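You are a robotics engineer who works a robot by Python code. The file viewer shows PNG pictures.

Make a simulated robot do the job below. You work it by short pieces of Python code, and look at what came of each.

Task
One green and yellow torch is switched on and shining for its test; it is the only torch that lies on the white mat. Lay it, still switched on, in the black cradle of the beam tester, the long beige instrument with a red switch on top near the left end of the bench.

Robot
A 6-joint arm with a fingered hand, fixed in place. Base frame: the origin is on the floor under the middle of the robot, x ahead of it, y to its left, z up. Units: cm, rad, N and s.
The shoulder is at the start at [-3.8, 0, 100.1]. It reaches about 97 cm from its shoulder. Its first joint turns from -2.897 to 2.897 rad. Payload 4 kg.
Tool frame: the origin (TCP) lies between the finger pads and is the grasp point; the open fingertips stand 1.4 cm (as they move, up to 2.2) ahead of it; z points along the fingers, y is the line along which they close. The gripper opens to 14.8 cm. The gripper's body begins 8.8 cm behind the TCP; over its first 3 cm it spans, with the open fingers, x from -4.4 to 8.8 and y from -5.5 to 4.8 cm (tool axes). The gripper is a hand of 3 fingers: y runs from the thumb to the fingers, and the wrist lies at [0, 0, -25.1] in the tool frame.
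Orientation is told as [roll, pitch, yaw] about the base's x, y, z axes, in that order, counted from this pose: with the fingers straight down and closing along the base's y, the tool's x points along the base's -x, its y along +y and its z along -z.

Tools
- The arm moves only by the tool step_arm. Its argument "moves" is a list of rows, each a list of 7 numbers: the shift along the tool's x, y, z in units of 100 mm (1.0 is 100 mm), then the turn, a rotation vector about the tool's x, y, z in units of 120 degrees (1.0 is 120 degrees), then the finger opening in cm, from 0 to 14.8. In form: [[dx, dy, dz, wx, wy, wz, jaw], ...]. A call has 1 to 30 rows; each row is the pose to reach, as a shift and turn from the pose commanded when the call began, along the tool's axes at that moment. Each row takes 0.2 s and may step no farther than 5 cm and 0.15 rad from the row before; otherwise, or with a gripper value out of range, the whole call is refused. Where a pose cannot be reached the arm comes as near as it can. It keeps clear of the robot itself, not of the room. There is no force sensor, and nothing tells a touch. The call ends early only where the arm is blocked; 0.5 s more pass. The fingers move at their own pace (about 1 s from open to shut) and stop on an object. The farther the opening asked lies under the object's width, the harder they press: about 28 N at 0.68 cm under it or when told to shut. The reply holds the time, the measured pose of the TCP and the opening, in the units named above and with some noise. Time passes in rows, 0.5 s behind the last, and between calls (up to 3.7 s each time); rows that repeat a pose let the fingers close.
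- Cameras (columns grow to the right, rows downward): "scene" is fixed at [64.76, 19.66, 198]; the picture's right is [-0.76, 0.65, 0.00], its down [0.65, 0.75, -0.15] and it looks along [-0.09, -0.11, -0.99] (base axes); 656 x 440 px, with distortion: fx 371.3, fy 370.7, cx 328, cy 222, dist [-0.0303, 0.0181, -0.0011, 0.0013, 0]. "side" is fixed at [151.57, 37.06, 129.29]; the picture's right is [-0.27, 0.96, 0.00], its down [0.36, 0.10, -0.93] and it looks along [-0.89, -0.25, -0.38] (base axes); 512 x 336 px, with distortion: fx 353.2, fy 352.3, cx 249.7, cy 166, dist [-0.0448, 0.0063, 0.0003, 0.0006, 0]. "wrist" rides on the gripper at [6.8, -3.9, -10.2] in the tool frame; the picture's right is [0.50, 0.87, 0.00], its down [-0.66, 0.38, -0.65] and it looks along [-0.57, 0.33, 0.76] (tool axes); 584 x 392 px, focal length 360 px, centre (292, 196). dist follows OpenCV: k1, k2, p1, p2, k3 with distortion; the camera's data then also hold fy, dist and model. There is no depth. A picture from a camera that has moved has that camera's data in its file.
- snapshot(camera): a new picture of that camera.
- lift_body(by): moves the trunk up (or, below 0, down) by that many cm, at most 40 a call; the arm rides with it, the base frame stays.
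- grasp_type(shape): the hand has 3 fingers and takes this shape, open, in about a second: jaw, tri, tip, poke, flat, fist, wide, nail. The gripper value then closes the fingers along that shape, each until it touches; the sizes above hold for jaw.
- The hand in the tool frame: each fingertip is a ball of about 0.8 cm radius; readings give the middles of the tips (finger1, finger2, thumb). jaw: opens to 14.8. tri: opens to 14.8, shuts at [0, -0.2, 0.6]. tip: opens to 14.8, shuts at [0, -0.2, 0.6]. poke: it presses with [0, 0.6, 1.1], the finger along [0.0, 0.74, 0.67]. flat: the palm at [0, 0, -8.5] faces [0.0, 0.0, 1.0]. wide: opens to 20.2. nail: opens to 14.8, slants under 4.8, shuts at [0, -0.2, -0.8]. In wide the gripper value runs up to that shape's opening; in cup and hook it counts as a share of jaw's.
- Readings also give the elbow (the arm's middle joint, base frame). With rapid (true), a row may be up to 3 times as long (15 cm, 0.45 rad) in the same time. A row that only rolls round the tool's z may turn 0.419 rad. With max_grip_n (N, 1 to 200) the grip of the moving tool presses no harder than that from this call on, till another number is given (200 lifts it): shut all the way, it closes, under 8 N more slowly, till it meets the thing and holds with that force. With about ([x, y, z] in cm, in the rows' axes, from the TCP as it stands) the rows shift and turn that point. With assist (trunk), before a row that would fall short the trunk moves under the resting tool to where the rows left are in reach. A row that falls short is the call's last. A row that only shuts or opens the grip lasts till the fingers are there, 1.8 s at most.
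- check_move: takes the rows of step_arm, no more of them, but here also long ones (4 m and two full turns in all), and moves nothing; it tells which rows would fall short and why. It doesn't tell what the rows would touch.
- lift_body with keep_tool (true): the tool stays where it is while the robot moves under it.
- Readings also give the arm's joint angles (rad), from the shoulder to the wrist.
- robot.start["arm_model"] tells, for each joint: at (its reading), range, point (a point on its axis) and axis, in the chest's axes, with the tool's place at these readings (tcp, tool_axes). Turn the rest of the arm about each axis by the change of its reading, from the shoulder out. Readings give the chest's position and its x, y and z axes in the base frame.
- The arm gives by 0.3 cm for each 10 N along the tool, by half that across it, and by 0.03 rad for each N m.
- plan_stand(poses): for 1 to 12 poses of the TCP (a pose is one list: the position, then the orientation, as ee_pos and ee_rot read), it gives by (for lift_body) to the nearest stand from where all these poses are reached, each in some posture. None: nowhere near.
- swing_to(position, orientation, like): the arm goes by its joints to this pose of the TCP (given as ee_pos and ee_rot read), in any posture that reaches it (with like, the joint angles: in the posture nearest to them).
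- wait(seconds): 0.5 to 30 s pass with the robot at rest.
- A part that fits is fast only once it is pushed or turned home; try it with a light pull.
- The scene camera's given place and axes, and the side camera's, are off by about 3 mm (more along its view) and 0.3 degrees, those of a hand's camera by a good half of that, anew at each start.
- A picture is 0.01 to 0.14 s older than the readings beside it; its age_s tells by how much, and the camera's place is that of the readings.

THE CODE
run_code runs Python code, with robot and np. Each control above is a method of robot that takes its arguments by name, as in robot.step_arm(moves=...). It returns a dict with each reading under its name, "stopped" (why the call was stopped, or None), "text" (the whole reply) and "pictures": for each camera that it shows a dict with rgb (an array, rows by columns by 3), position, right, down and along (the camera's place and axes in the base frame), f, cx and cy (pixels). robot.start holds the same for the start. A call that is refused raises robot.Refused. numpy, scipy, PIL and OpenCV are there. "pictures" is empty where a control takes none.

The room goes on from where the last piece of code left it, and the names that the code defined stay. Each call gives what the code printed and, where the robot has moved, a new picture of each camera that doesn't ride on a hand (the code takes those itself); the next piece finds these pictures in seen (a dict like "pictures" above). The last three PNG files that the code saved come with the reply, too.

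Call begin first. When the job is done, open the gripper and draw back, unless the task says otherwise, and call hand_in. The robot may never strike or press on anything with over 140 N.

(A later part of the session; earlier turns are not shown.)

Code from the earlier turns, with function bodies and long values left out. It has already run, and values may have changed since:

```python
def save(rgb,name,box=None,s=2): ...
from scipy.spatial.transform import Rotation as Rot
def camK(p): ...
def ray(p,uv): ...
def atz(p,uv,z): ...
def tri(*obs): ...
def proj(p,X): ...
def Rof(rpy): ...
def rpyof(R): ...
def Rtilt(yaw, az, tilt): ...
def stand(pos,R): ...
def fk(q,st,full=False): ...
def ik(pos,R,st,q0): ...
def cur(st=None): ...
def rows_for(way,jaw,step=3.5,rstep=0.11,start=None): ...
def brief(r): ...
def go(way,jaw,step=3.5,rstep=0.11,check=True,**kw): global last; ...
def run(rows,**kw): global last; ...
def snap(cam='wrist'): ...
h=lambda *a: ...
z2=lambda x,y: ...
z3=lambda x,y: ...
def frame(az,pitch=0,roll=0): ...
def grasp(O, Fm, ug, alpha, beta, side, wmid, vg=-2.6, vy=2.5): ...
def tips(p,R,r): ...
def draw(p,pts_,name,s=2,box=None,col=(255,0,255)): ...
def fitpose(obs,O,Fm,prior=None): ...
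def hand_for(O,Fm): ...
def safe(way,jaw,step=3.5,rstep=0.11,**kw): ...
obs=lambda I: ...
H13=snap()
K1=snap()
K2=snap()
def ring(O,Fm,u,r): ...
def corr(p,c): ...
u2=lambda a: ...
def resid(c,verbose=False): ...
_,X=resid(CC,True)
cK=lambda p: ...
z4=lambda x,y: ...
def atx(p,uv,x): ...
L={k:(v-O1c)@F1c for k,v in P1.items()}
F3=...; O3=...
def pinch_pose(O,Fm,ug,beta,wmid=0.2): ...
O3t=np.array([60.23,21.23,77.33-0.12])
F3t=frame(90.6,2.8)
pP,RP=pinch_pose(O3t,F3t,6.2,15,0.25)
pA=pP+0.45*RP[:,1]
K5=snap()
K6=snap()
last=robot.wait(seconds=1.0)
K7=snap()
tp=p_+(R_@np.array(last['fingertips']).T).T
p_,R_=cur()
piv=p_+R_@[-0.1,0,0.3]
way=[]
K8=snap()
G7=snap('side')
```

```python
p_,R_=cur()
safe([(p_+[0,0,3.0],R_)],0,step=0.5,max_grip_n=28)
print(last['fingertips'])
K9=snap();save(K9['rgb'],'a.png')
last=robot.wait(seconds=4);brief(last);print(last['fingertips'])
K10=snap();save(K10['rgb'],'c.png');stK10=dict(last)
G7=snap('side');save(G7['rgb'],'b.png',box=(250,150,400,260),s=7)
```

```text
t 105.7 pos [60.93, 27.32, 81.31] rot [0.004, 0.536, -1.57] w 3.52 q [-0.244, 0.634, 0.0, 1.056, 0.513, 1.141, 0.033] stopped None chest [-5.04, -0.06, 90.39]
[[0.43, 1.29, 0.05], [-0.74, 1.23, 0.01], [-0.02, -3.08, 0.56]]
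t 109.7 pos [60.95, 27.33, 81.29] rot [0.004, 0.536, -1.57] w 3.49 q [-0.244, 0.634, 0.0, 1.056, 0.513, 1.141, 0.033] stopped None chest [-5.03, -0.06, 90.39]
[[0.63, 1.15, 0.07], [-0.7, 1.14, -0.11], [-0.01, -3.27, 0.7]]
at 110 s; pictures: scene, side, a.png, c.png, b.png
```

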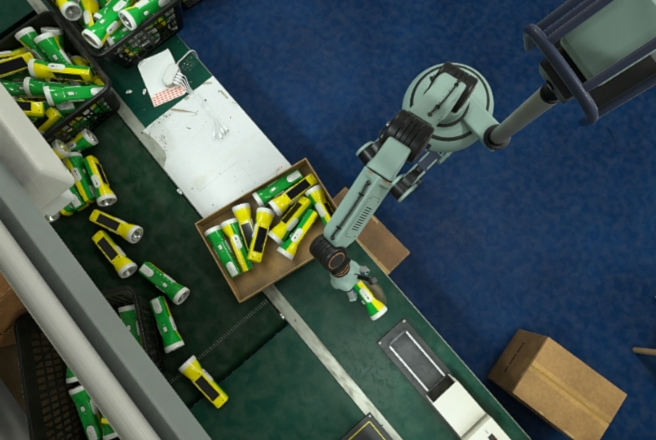

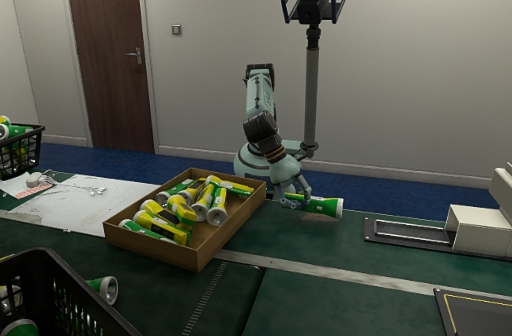

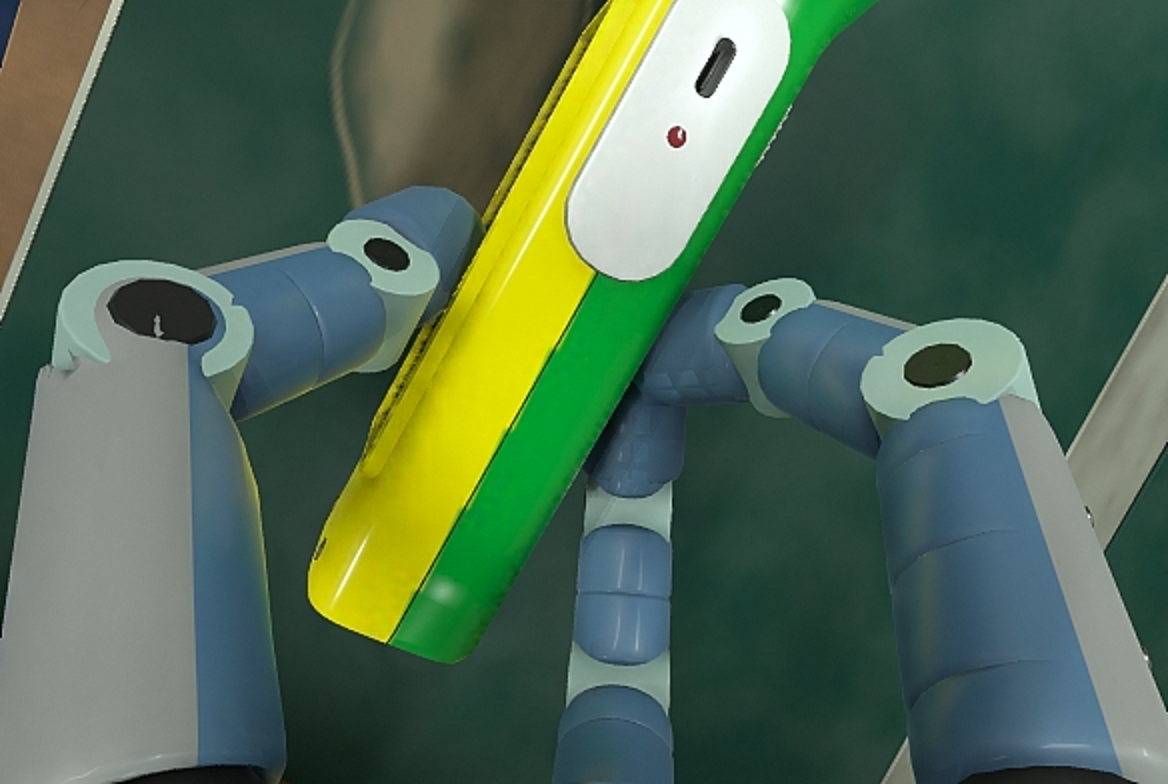

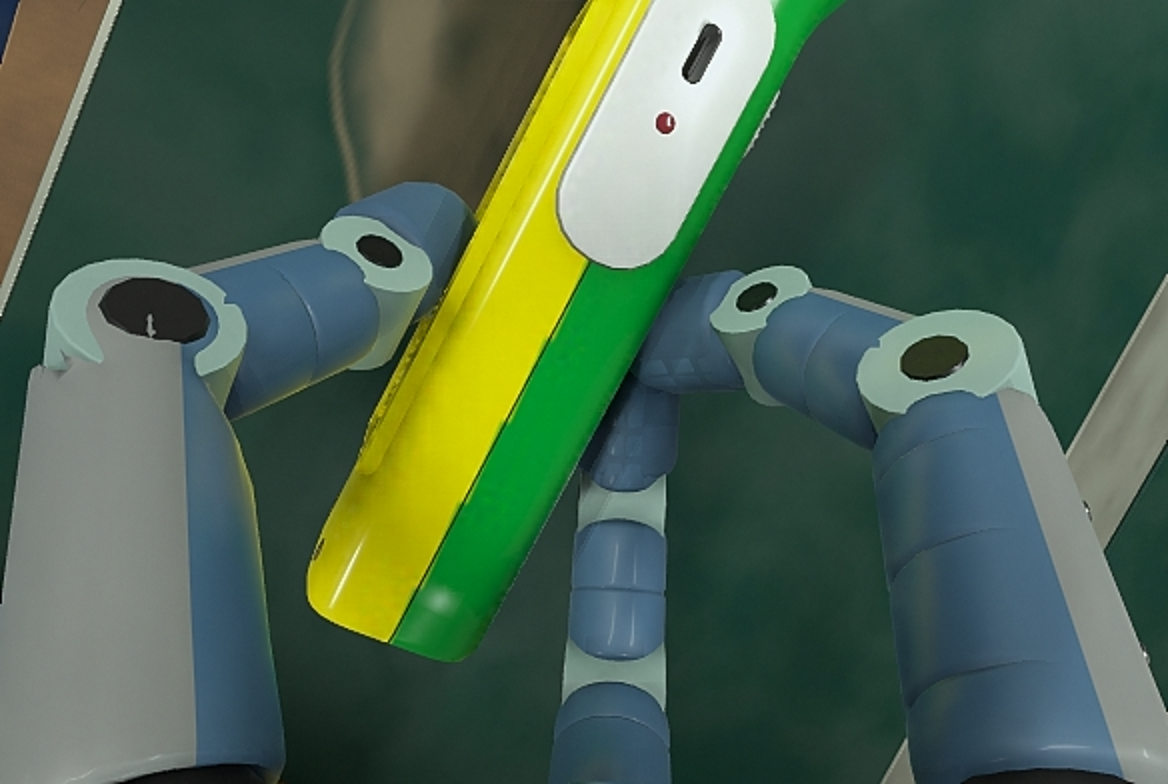

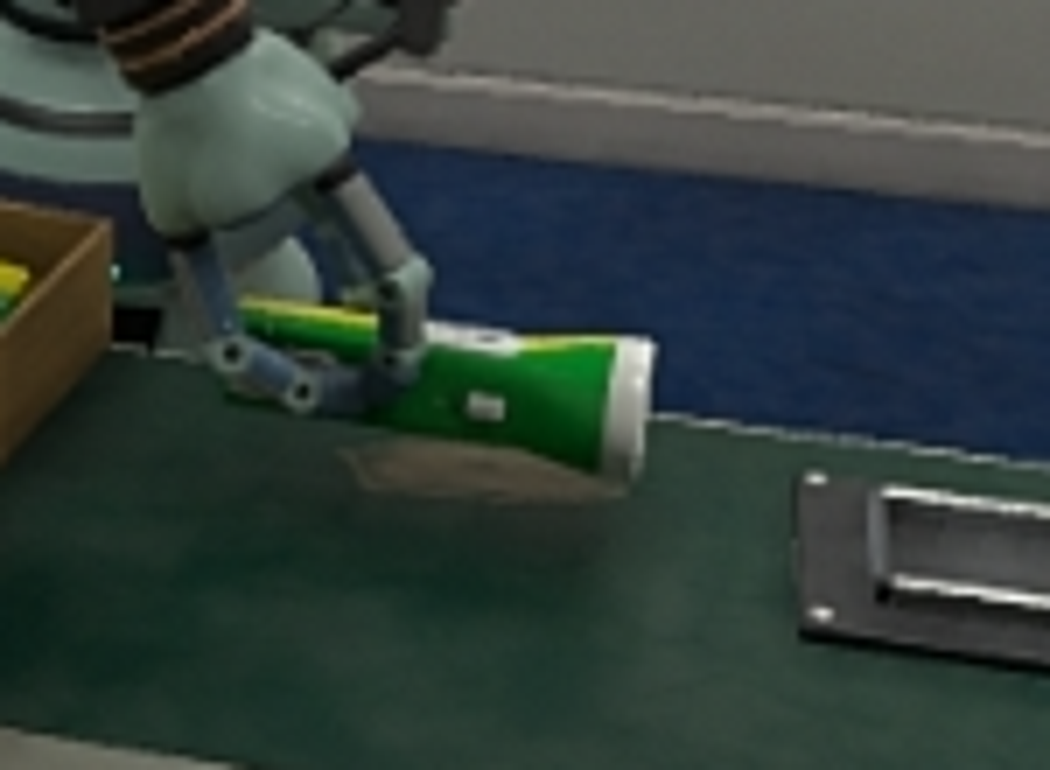

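```python
feat={'led':[(K2,(548,252)),(K5,(603,111)),(K6,(672,142)),(K1,(542,218)),(H13,(489,477))],
'usb':[(K2,(565,221)),(K5,(634,53)),(K6,(718,63)),(K1,(526,247)),(H13,(463,510))],
'pt':[(K2,(513,308)),(K5,(541,217)),(K6,(587,283)),(K1,(579,153)),(H13,(552,388))],
'st':[(K2,(435,452)),(K5,(405,473)),(K6,(406,601))],
'screw':[(K2,(398,411)),(K5,(356,405)),(K6,(340,517))],
'pan':[(K2,(417,387)),(K6,(374,464))]}
for k,ob in feat.items():
    x,e=tri(*[(cK(p),h(*uv)) for p,uv in ob]);print(k,(x-O3)@F3,e)
    if k in ('led','usb','pt'): L['n'+k]=(x-O3)@F3
# silhouette points: use the model's planes
def onplane(p,uv,O,Fm,axis,val):
    o,v=ray(p,uv);n=Fm[:,axis];t=(val-(o-O)@n)/(v@n);return (o+t*v-O)@Fm
L['nst']=onplane(cK(K6),h(406,601),O3,F3,2,2.02);print(L['nst'],onplane(cK(K5),h(405,473),O3,F3,2,2.02))
L['nscrew']=onplane(cK(K6),h(340,517),O3,F3,2,1.1);print(L['nscrew'],onplane(cK(K5),h(356,405),O3,F3,2,1.1))
L['npan']=onplane(cK(K6),h(374,464),O3,F3,2,1.7);print(L['npan'])
def inhand(I,led,usb,pt,st,screw,pan,O0,F0):
    return fitpose([(cK(I),'n'+k,h(*uv)) for k,uv in (('led',led),('usb',usb),('pt',pt),('st',st),('screw',screw),('pan',pan)) if uv],O0,F0)
inhand(K6,(672,142),(718,63),(587,283),(406,601),(340,517),(374,464),O3,F3)
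inhand(K8,(680,141),(719,72),(598,275),(387,642),(320,547),(369,477),O3,F3)
Oh,Fh=inhand(K10,(665,123),(702,53),(588,260),(390,642),(318,549),(367,475),O3+[0,0,3],F3)
draw(G7,ring(Oh,Fh,17.1,2.8)+[Oh+Fh@L['switch']],'a.png',s=7,box=(250,150,400,260))
draw(seen['scene'],ring(Oh,Fh,17.1,2.8)+[Oh+Fh@L['usb']],'b.png',s=9,box=(325,255,425,345))
```

```text
led [ 9.57 -0.02  2.17] [0.05 0.05 0.06 0.05 0.01]
usb [10.72 -0.02  2.16] [0.05 0.05 0.05 0.06 0.02]
pt [7.22 0.03 2.07] [0.09 0.01 0.09 0.02 0.03]
st [ 0.24 -0.02  2.03] [0.11 0.04 0.11]
screw [0.79 1.63 0.93] [0.13 0.07 0.1 ]
pan [2.03 1.43 0.82] [0.08 0.08]
[ 0.33 -0.09  2.02] [0.26 0.02 2.02]
[0.95 1.56 1.1 ] [0.97 1.65 1.1 ]
[2.71 1.52 1.7 ]
O [60.19 21.24 77.38] az,pitch,roll 90.1 2.7 0.9 res [ 0.2  0.1  0.3  0.  -1.  -0.3  0.2  0.1 -0.3  0.2  0.6 -0.2]
O [59.56 21.08 77.63] az,pitch,roll 85.5 1.8 -1.6 res [-0.1  0.   0.7  0.  -1.   0.5  1.1  0.5 -0.3  0.5 -0.3 -1.5]
O [59.52 20.99 80.97] az,pitch,roll 87.3 0.1 -1.2 res [ 0.1  0.1  0.3 -0.1 -0.6  0.9  1.3  0.5 -0.1  0.5 -1.  -1.8]
at 110 s; pictures: a.png, b.png
```

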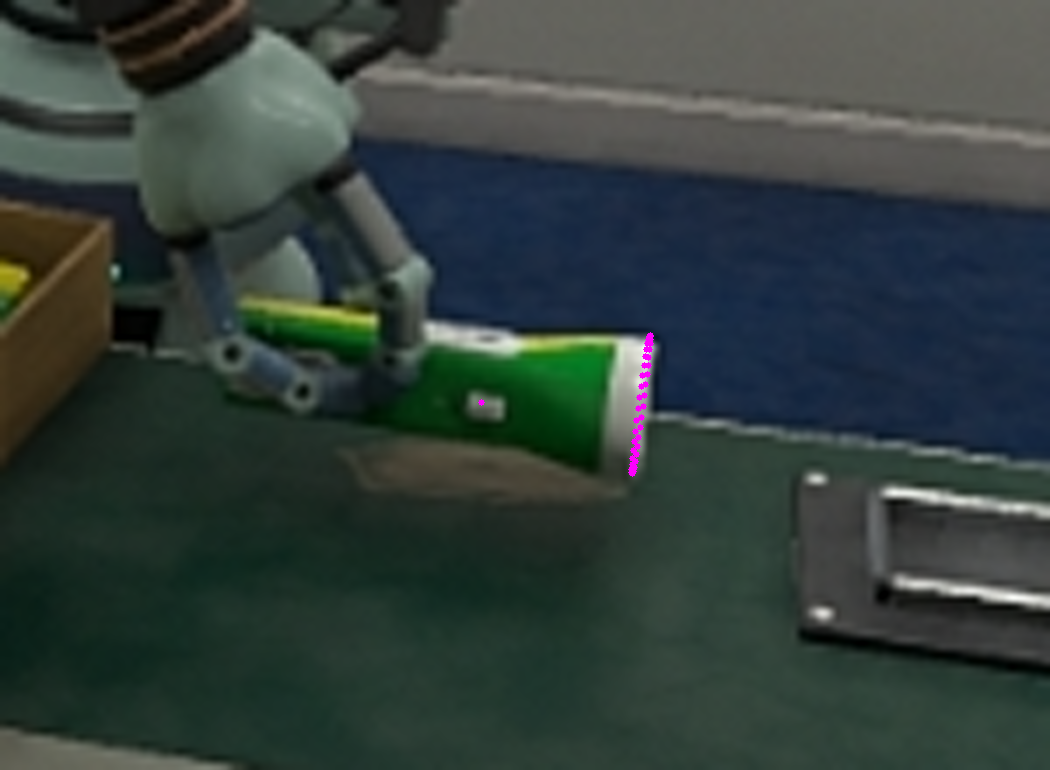

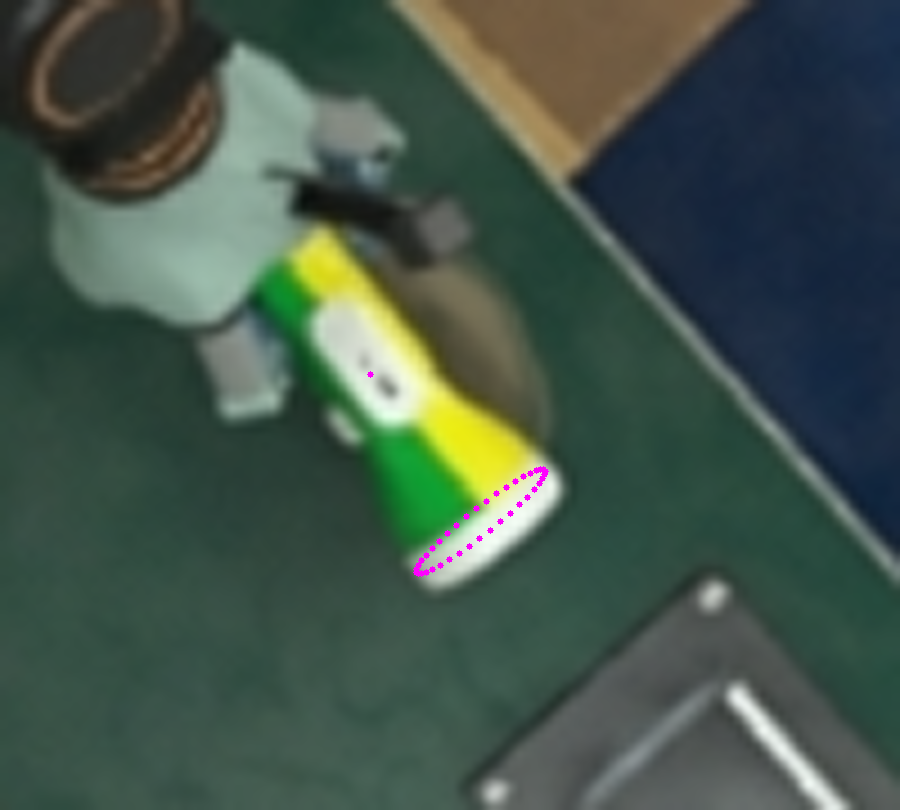

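```python
ph,Rh=cur(stK10);Oin=Rh.T@(Oh-ph);Fin=Rh.T@Fh
Ot=np.array([60.6,48.58,78.4]);Ft=frame(90,2.1,-18)
pT,RT=hand_for(Ot,Ft)
for dz in (0,2.5,4):
    print(dz,ik(pT+[0,0,dz],RT,last,last['joint angles']))
print(pT,RT[:,2],(pT+(RT@np.array(last['fingertips']).T).T))
p_,R_=cur()
safe([(p_+[0,1,2.5],R_),(pT+[-0.5,-12,4.5],RT),(pT+[0,-3,3.5],RT),(pT+[0,0,2.5],RT)],0,step=1.4,rstep=0.05,max_grip_n=28)
print(last['fingertips'])
C1=snap();save(C1['rgb'],'a.png');stC1=dict(last)
G7=snap('side');save(G7['rgb'],'b.png',box=(350,150,500,260),s=7)
```

```text
0 (array([-0.66,  1.04,  0.  ,  0.43,  0.22,  0.96,  0.4 ]), np.float64(4.4339657366614076e-12))
2.5 (array([-0.66,  1.07,  0.  ,  0.28,  0.2 ,  1.07,  0.44]), np.float64(1.7848129490333196e-13))
4 (array([-0.66,  1.09,  0.  ,  0.21,  0.19,  1.11,  0.45]), np.float64(0.14843079214870666))
[61.59 54.96 79.26] [ 0.23  0.54 -0.81] [[62.58 55.57 79.86]
 [62.78 54.35 79.33]
 [58.62 55.21 77.73]]
t 114.9 pos [61.38, 54.86, 81.77] rot [0.347, 0.537, -1.347] w 3.49 q [-0.658, 1.031, 0.0, 0.367, 0.211, 1.025, 0.417] stopped None chest [-5.04, -0.05, 90.39]
[[0.63, 1.15, 0.07], [-0.7, 1.14, -0.11], [-0.01, -3.27, 0.7]]
at 115 s; pictures: scene, side, a.png, b.png
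```

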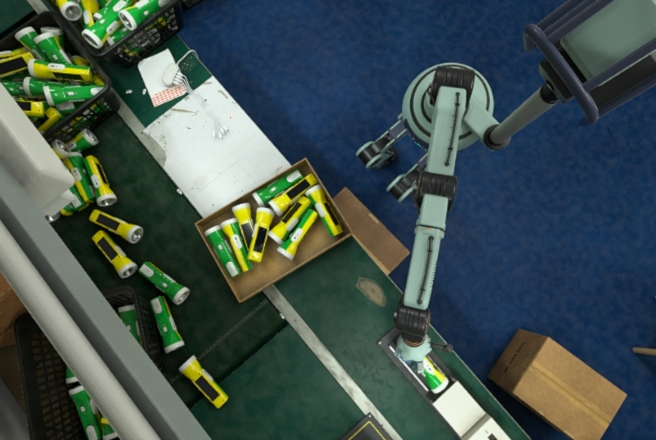

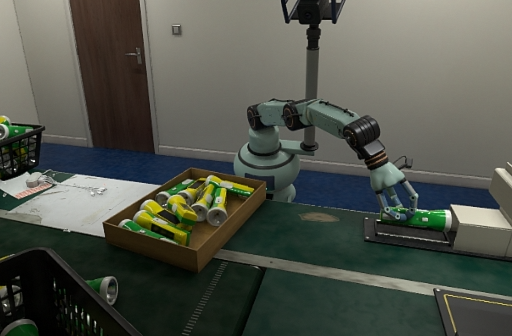

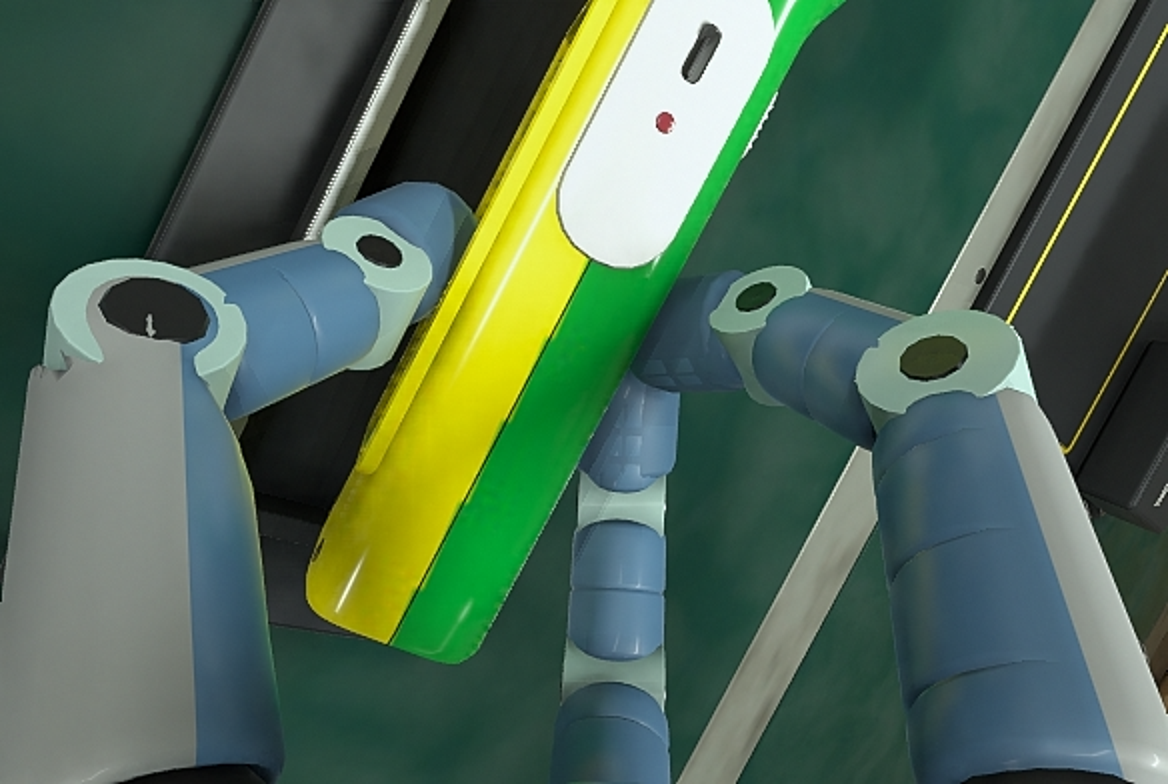

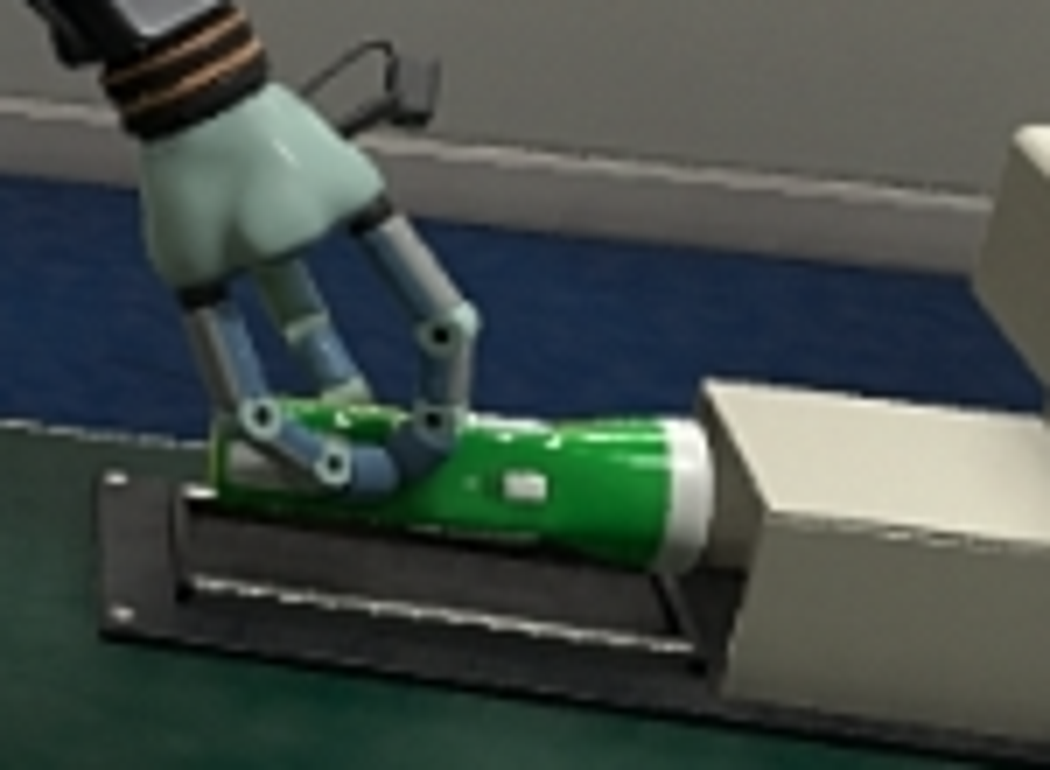

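```python
def bright(p,g=0.55):
    d=dict(p);d['rgb']=(255*(p['rgb']/255.)**g).astype(np.uint8);return d
wall=[[x,48.3,z] for x in np.arange(57.7,64.3,0.5) for z in (76.15,77.1)]+[[x,47.75,77.1] for x in np.arange(57.2,64.8,0.5)]+[[57.42,y,77.15] for y in np.arange(48.3,66,1)]
draw(bright(cK(C1)),wall,'a.png',s=5,box=(80,150,280,350))
# side/scene bias at the cradle
kp=[X['w',k] for k in ('sn','sf','nrt','frt','nrh','frh')]
print(proj(G7,kp))
print([(350+x/7-.43,150+y/7-.43) for x,y in ((116,479),(121,613),(186,492),(193,582),(653,551),(695,648))])
p_,R_=cur();On=p_+R_@Oin;Fn=R_@Fin;print(On,On+Fn@[17.1,0,0],Rot.from_matrix(Fn).as_euler('ZYX',degrees=True))
draw(G7,ring(On,Fn,17.1,2.8)+ring(On,Fn,0.05,1.9)+kp,'b.png',s=10,box=(360,190,470,255))
draw(seen['scene'],ring(On,Fn,17.1,2.8)+kp,'c.png',s=10,box=(370,315,470,415))
```

```text
[[366.45 217.62]
 [367.46 236.81]
 [376.29 218.72]
 [377.84 231.62]
 [443.61 227.93]
 [448.71 241.26]]
[(366.14142857142855, 217.99857142857144), (366.85571428571427, 237.14142857142855), (376.14142857142855, 219.85571428571427), (377.14142857142855, 232.71285714285713), (442.85571428571427, 228.28428571428572), (448.85571428571427, 242.14142857142855)]
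[60.43 48.48 80.88] [60.33 65.57 81.59] [ 90.31  -2.39 -17.93]
at 115 s; pictures: a.png, b.png, c.png
```

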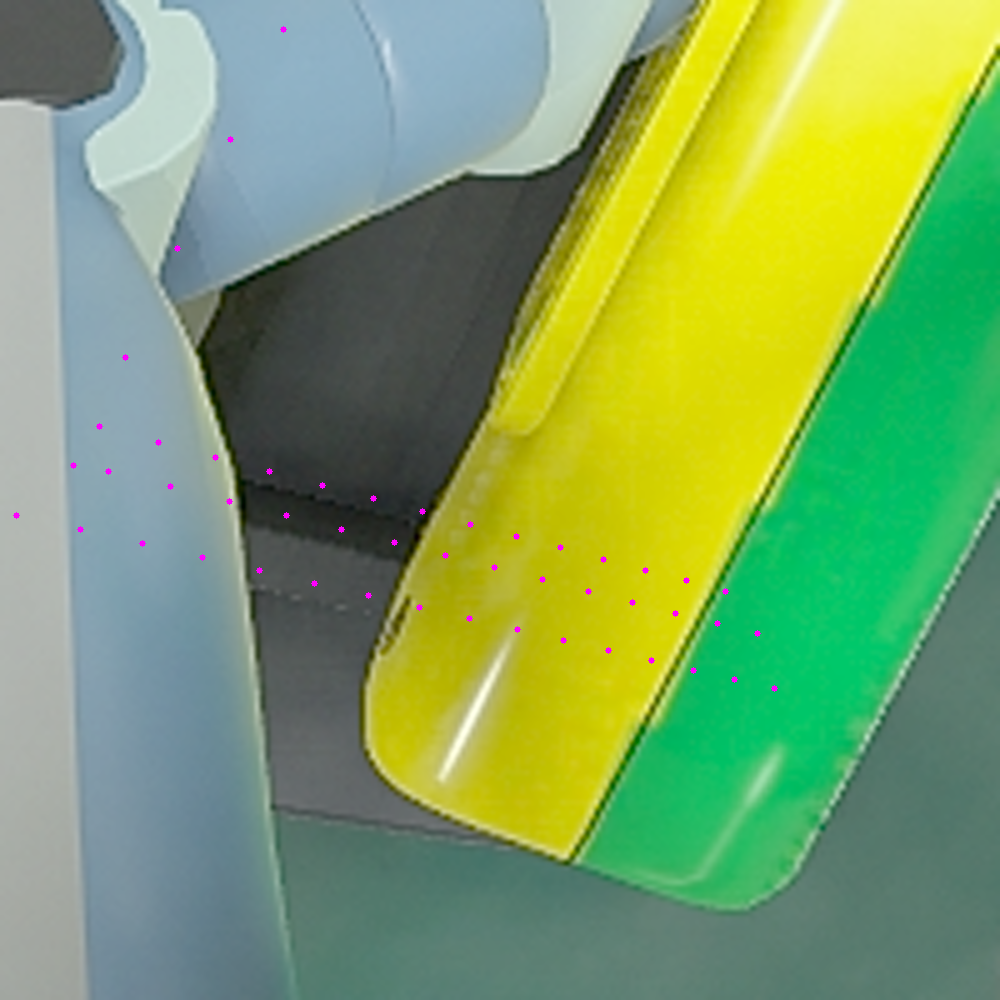

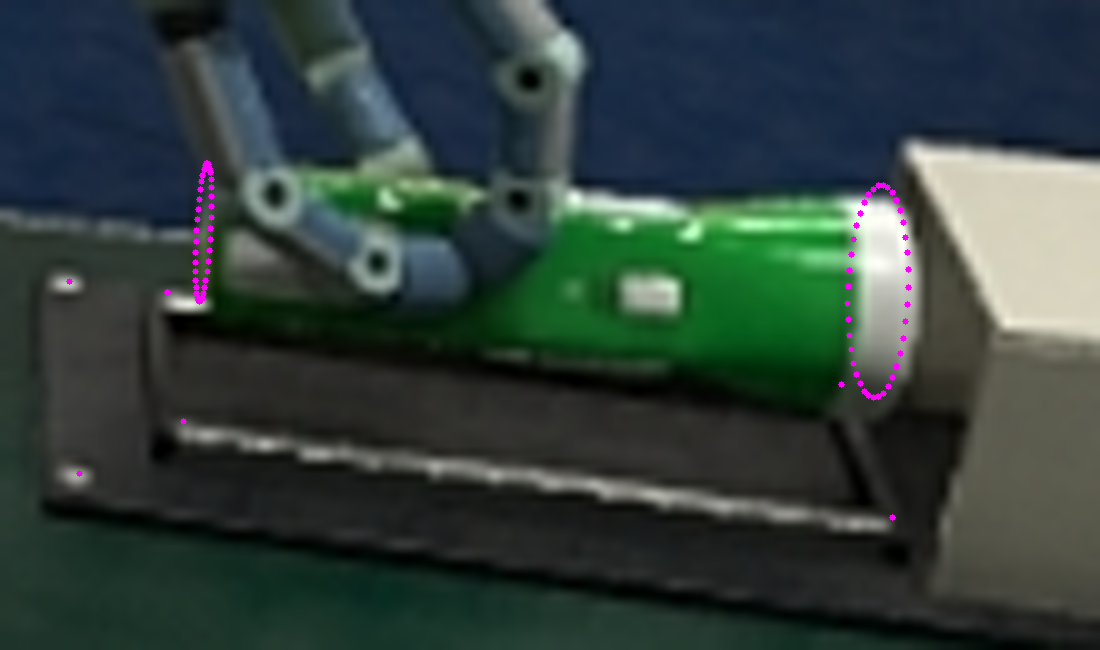

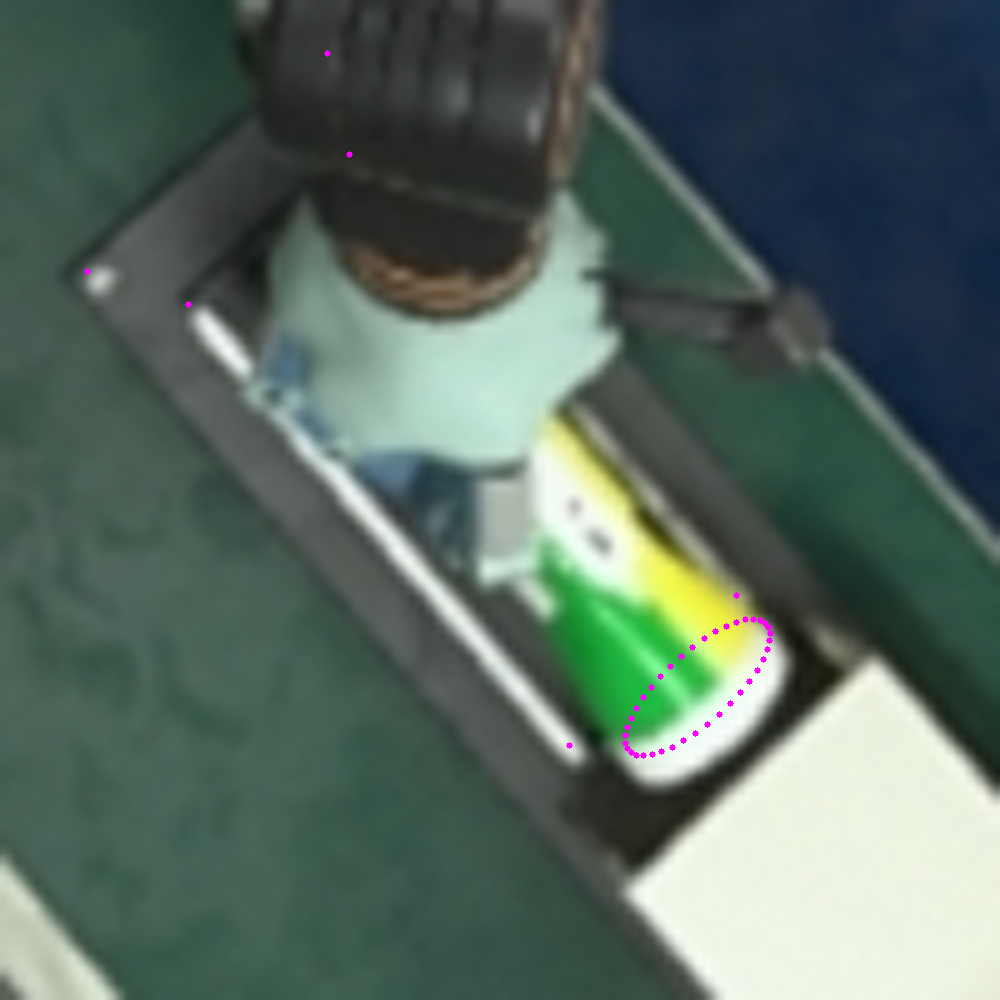

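```python
Ot=np.array([60.6,48.32,78.4]);pT,RT=hand_for(Ot,Ft);print(pT)
safe([(pT+[0,0,1.25],RT)],0,step=0.4,max_grip_n=28)
def look(tag=''):
    global Cw,Cs
    p_,R_=cur();On=p_+R_@Oin;Fn=R_@Fin;print(On,On+Fn@[17.1,0,0],Rot.from_matrix(Fn).as_euler('ZYX',degrees=True),last['fingertips'])
    Cw=snap();Cs=snap('side')
    draw(bright(cK(Cw),0.7),[[x,48.05,z] for x in np.arange(57.7,64.3,0.5) for z in (76.15,77.1)]+[On+Fn@L[k] for k in ('nled','nst','npt','nscrew')],'a.png',s=2)
    save(bright(Cs,0.7)['rgb'],'b.png',box=(360,190,470,255),s=10)
    save(snap('scene')['rgb'],'c.png',box=(370,315,470,415),s=9)
look()
```

```text
[61.59 54.7  79.26]
t 116.1 pos [61.5, 54.76, 80.51] rot [0.346, 0.528, -1.356] w 3.49 q [-0.654, 1.016, 0.0, 0.435, 0.208, 0.974, 0.41] stopped None chest [-5.03, -0.06, 90.39]
[60.49 48.38 79.68] [60.54 65.47 80.24] [ 89.83  -1.88 -17.99] [[0.63, 1.15, 0.07], [-0.7, 1.14, -0.11], [-0.01, -3.27, 0.7]]
at 116 s; pictures: scene, side, a.png, b.png, c.png
```

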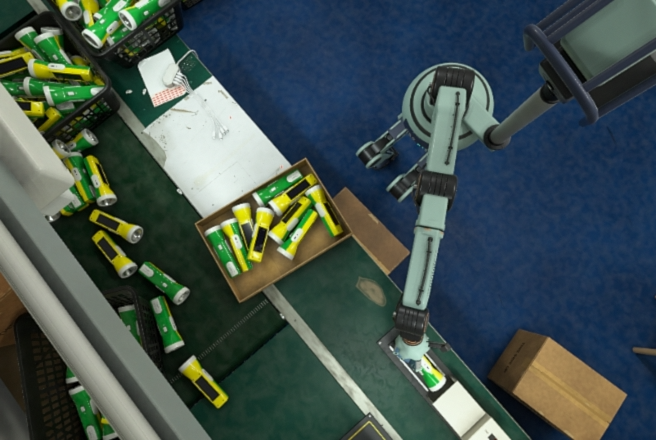

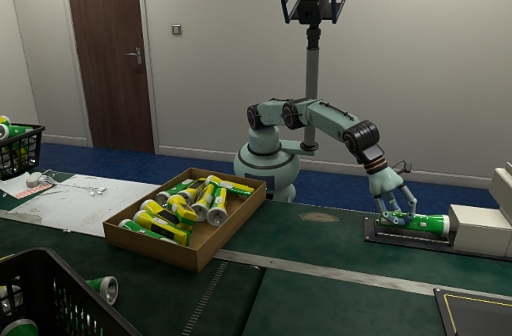

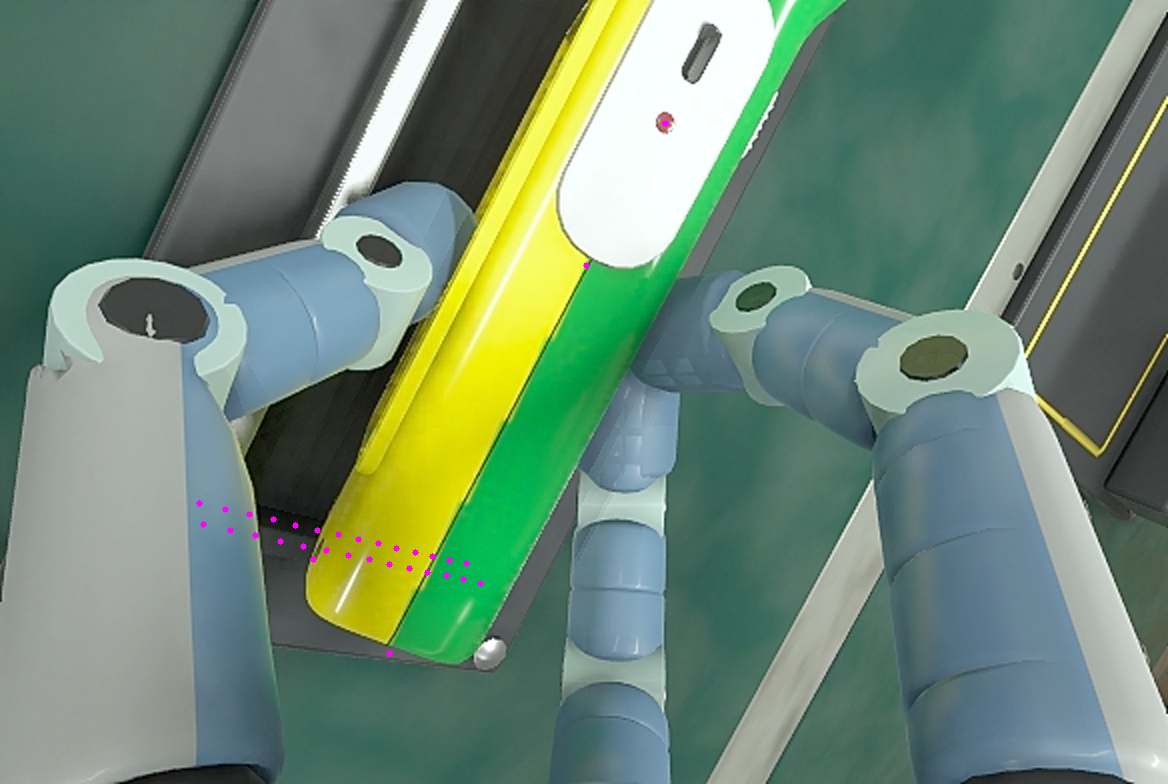

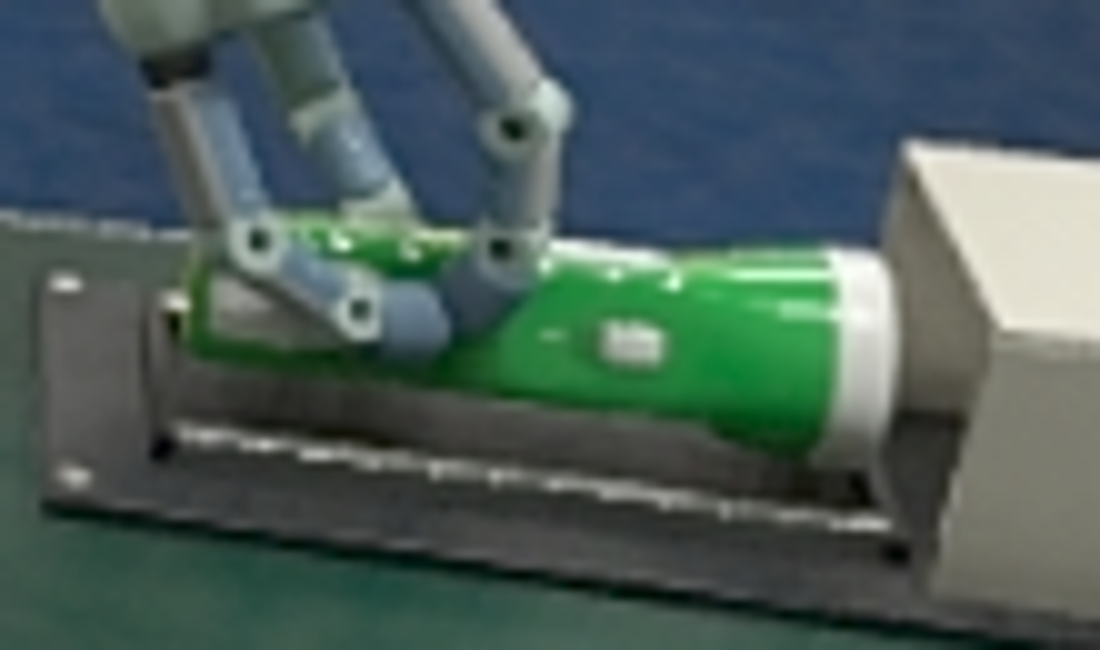

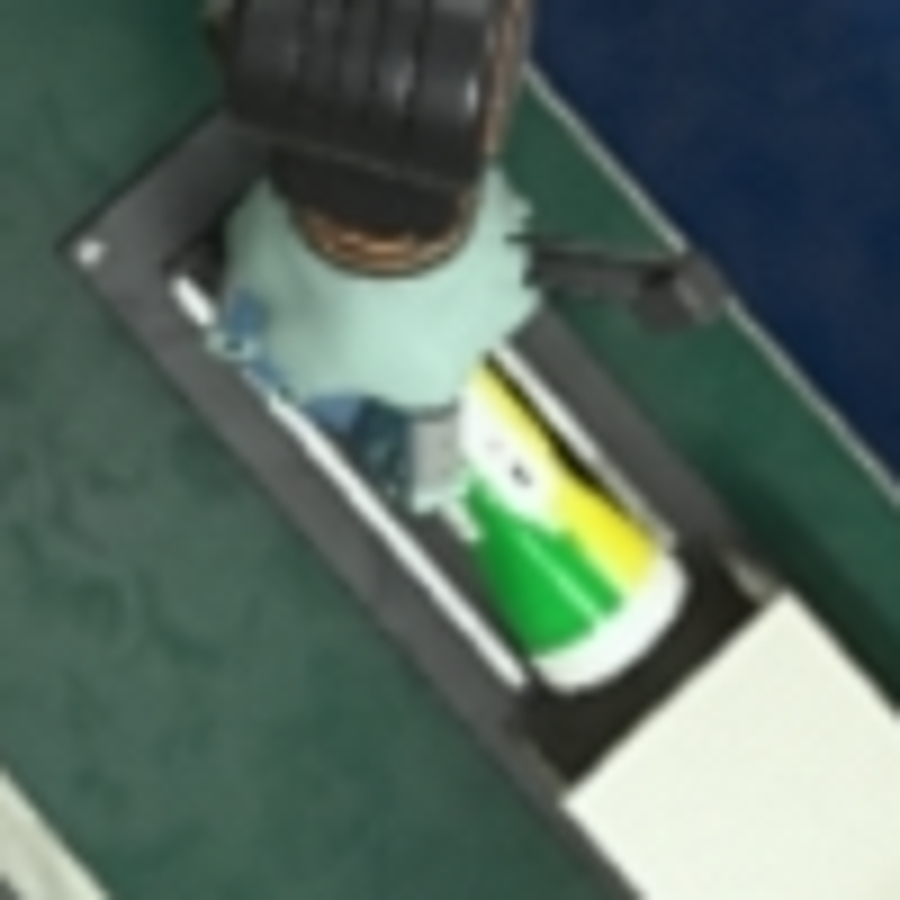

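```python
inhand(Cw,(665,123),(702,53),(588,260),(390,642),(318,549),(367,475),Ot+[0,0,1.2],Ft)
p_,R_=cur()
safe([(p_+[0.05,0,-1.2],R_)],0,step=0.2,max_grip_n=28)
look()
```

```text
O [60.58 48.45 79.49] az,pitch,roll 89.6 1.9 -18.0 res [ 0.1  0.1  0.3 -0.1 -0.6  0.9  1.3  0.5 -0.1  0.5 -1.  -1.8]
t 117.9 pos [61.57, 54.65, 79.17] rot [0.346, 0.53, -1.357] w 3.56 q [-0.653, 1.028, 0.0, 0.442, 0.215, 0.956, 0.401] stopped None chest [-5.06, -0.07, 90.39]
[60.56 48.28 78.32] [60.63 65.36 78.92] [ 89.77  -1.99 -17.97] [[0.63, 1.15, 0.07], [-0.7, 1.14, -0.11], [0.03, -3.23, 0.64]]
at 118 s; pictures: scene, side, a.png, b.png, c.png
```

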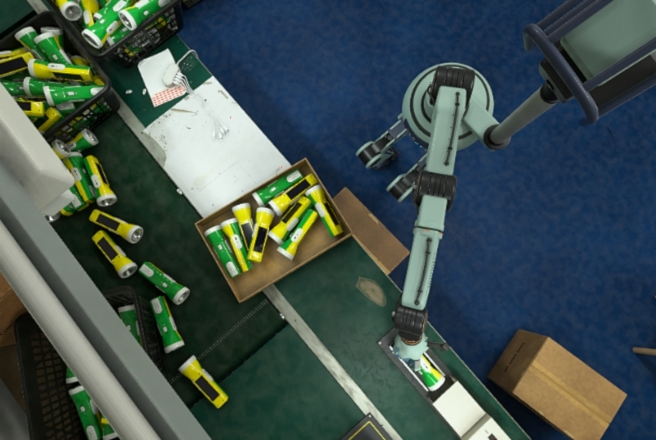

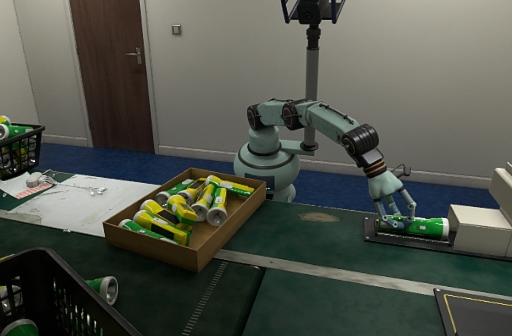

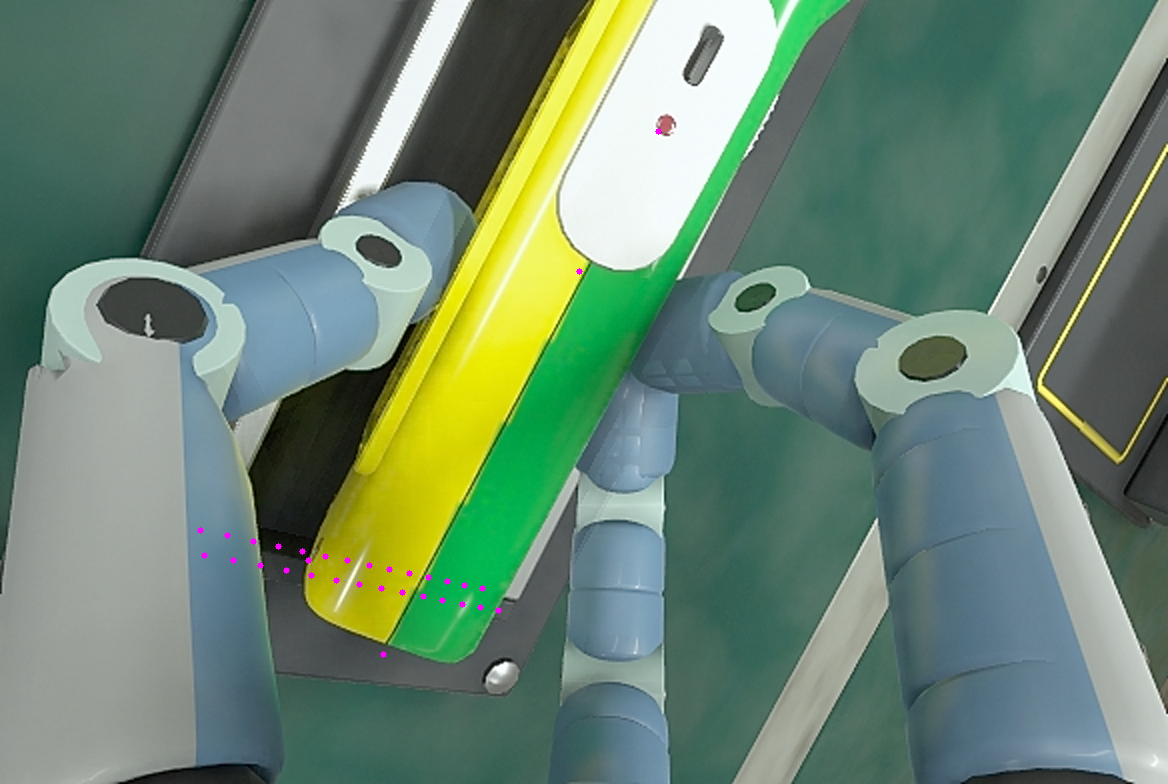

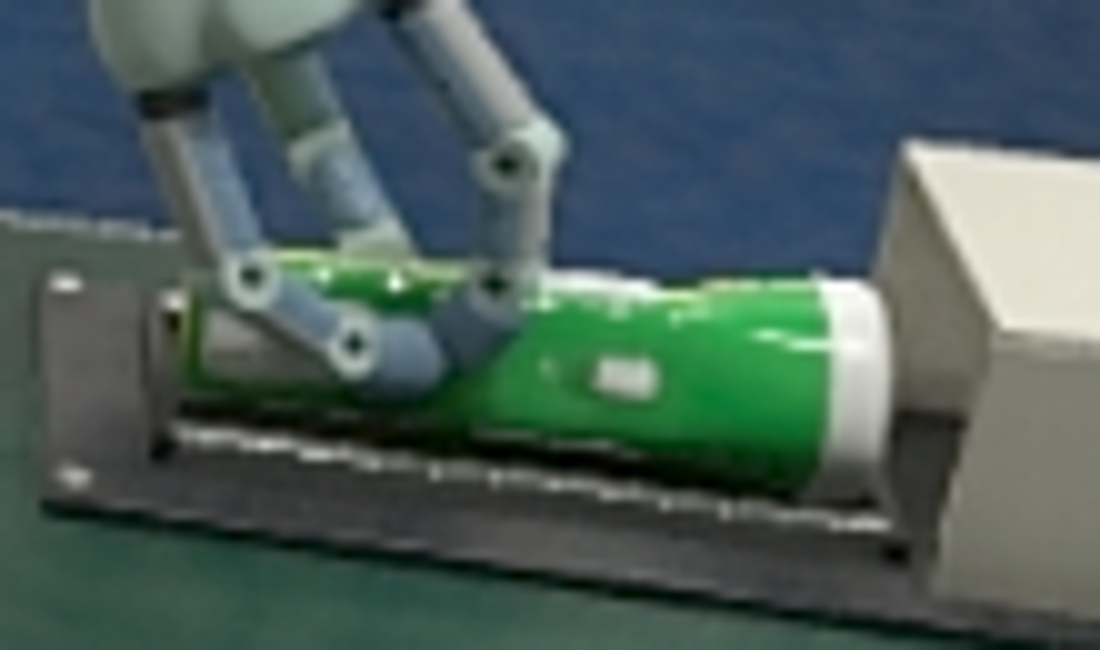

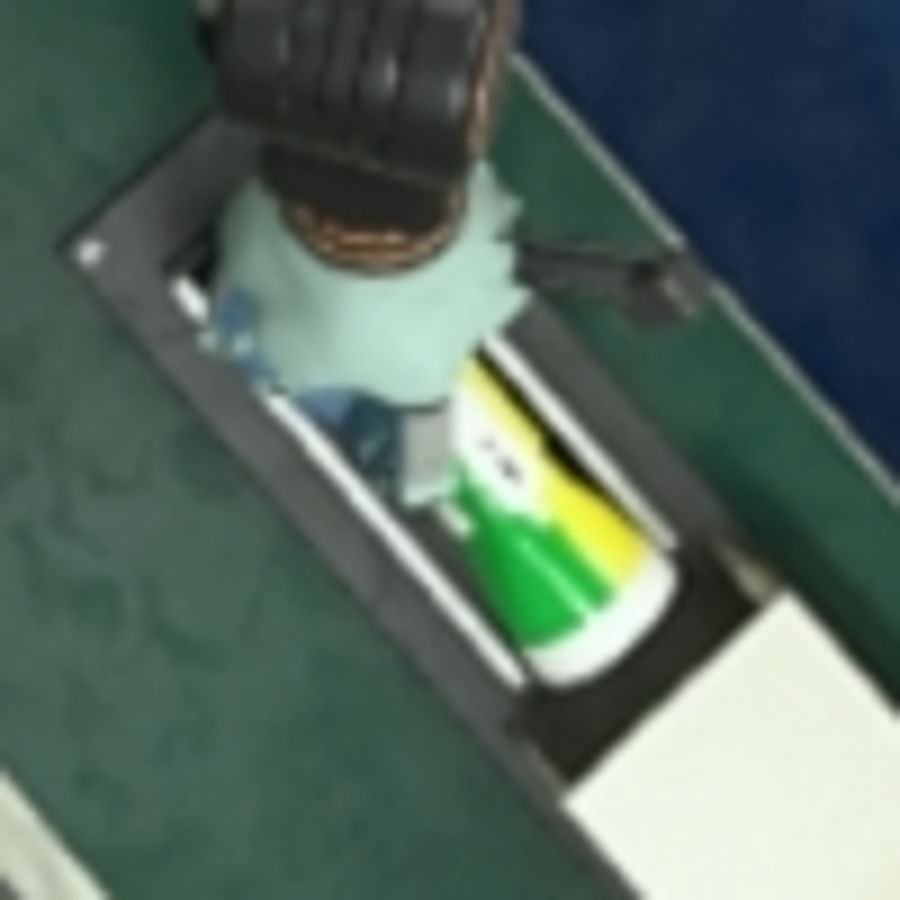

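```python
p_,R_=cur()
rows=[]
for j,sy,up in ((4.0,0,0),(4.6,0,0.05),(5.3,0.25,0.2),(6.0,0.55,0.4),(6.7,0.85,0.6)):
    d=R_[:,1]*sy+np.array([0,0,up])
    print(j,tips(p_+d,R_,j/2+0.8).ravel())
    row=[float(x) for x in R_.T@d/10]+[0,0,0,j]
    rows+= [row,row]
c=robot.check_move(moves=rows);print(c['text'])
assert 'every row is in reach' in c['text']
run(rows)
last=robot.wait(seconds=1.0)
look()
```

```text
4.0 [62.6  57.06 80.32 63.49 52.97 77.87 59.03 54.88 77.86]
4.6 [62.7  57.29 80.54 63.68 52.76 77.83 58.75 54.87 77.83]
5.3 [63.05 57.55 80.97 64.14 52.52 77.95 58.65 54.87 77.95]
6.0 [63.45 57.83 81.46 64.65 52.28 78.14 58.6  54.87 78.13]
6.7 [63.85 58.1  81.96 65.16 52.04 78.32 58.55 54.87 78.32]
would fall short: row 9 (row 9: the arm is stretched; short by 0.4 cm and 0.0 rad; no clear posture reaches the last pose from here; it does with the tool turned by [0.419, -0.297, -0.07] rad about the base axes; with assist the robot looks for a place from which the rows are in reach)
fingertips at the last pose, as now bent (base frame): [[63.4, 55.3, 80.6], [63.6, 54.2, 80.1], [59.5, 54.9, 78.7]]
Traceback (most recent call last):
  File "code50", line 10, in <module>
    assert 'every row is in reach' in c['text']
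           ^^^^^^^^^^^^^^^^^^^^^^^^^^^^^^^^^^^^
AssertionError
at 118 s; pictures: scene, side
```

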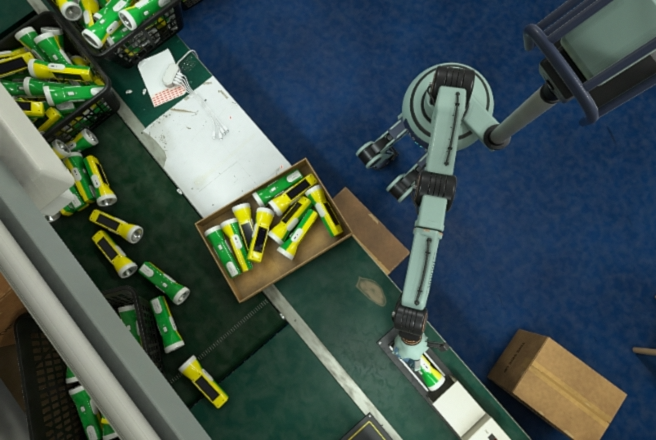

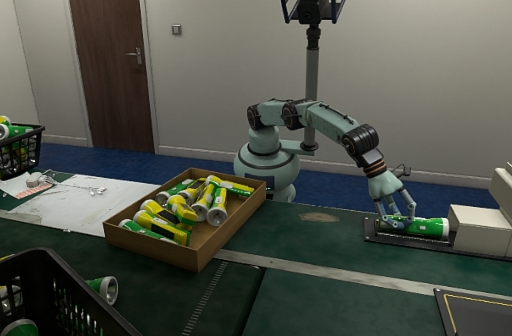

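```python
p_,R_=cur()
rows=[]
for j,sy,up,dy in ((4.0,0,0,0),(4.6,0,0.05,0),(5.3,0.15,0.2,0),(6.0,0.3,0.5,-0.15),(6.7,0.45,0.85,-0.45)):
    d=R_[:,1]*sy+np.array([0,dy,up])
    print(j,tips(p_+d,R_,j/2+0.8).ravel())
    row=[float(x) for x in R_.T@d/10]+[0,0,0,j]
    rows+= [row,row]
c=robot.check_move(moves=rows);print(c['text'])
assert 'every row is in reach' in c['text']
run(rows)
last=robot.wait(seconds=1.0)
look()
```

```text
4.0 [62.6  57.06 80.32 63.49 52.97 77.87 59.03 54.88 77.86]
4.6 [62.7  57.29 80.54 63.68 52.76 77.83 58.75 54.87 77.83]
5.3 [62.95 57.55 80.94 64.05 52.51 77.92 58.55 54.87 77.92]
6.0 [63.21 57.67 81.49 64.41 52.12 78.16 58.36 54.71 78.16]
6.7 [63.46 57.63 82.09 64.78 51.57 78.46 58.17 54.4  78.45]
every row is in reach
fingertips at the last pose, as now bent (base frame): [[63.0, 54.9, 80.8], [63.2, 53.7, 80.2], [59.1, 54.5, 78.8]]
t 120.7 pos [62.06, 54.27, 80.24] rot [0.348, 0.528, -1.356] w 6.71 q [-0.646, 1.042, 0.0, 0.382, 0.213, 1.0, 0.405] stopped None chest [-5.04, -0.06, 90.39]
[61.05 47.88 79.4 ] [61.12 64.97 79.97] [ 89.78  -1.9  -18.09] [[3.51, 2.01, 0.63], [-3.56, 2.11, 0.58], [0.04, -4.24, 0.49]]
at 122 s; pictures: scene, side, a.png, b.png, c.png
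```

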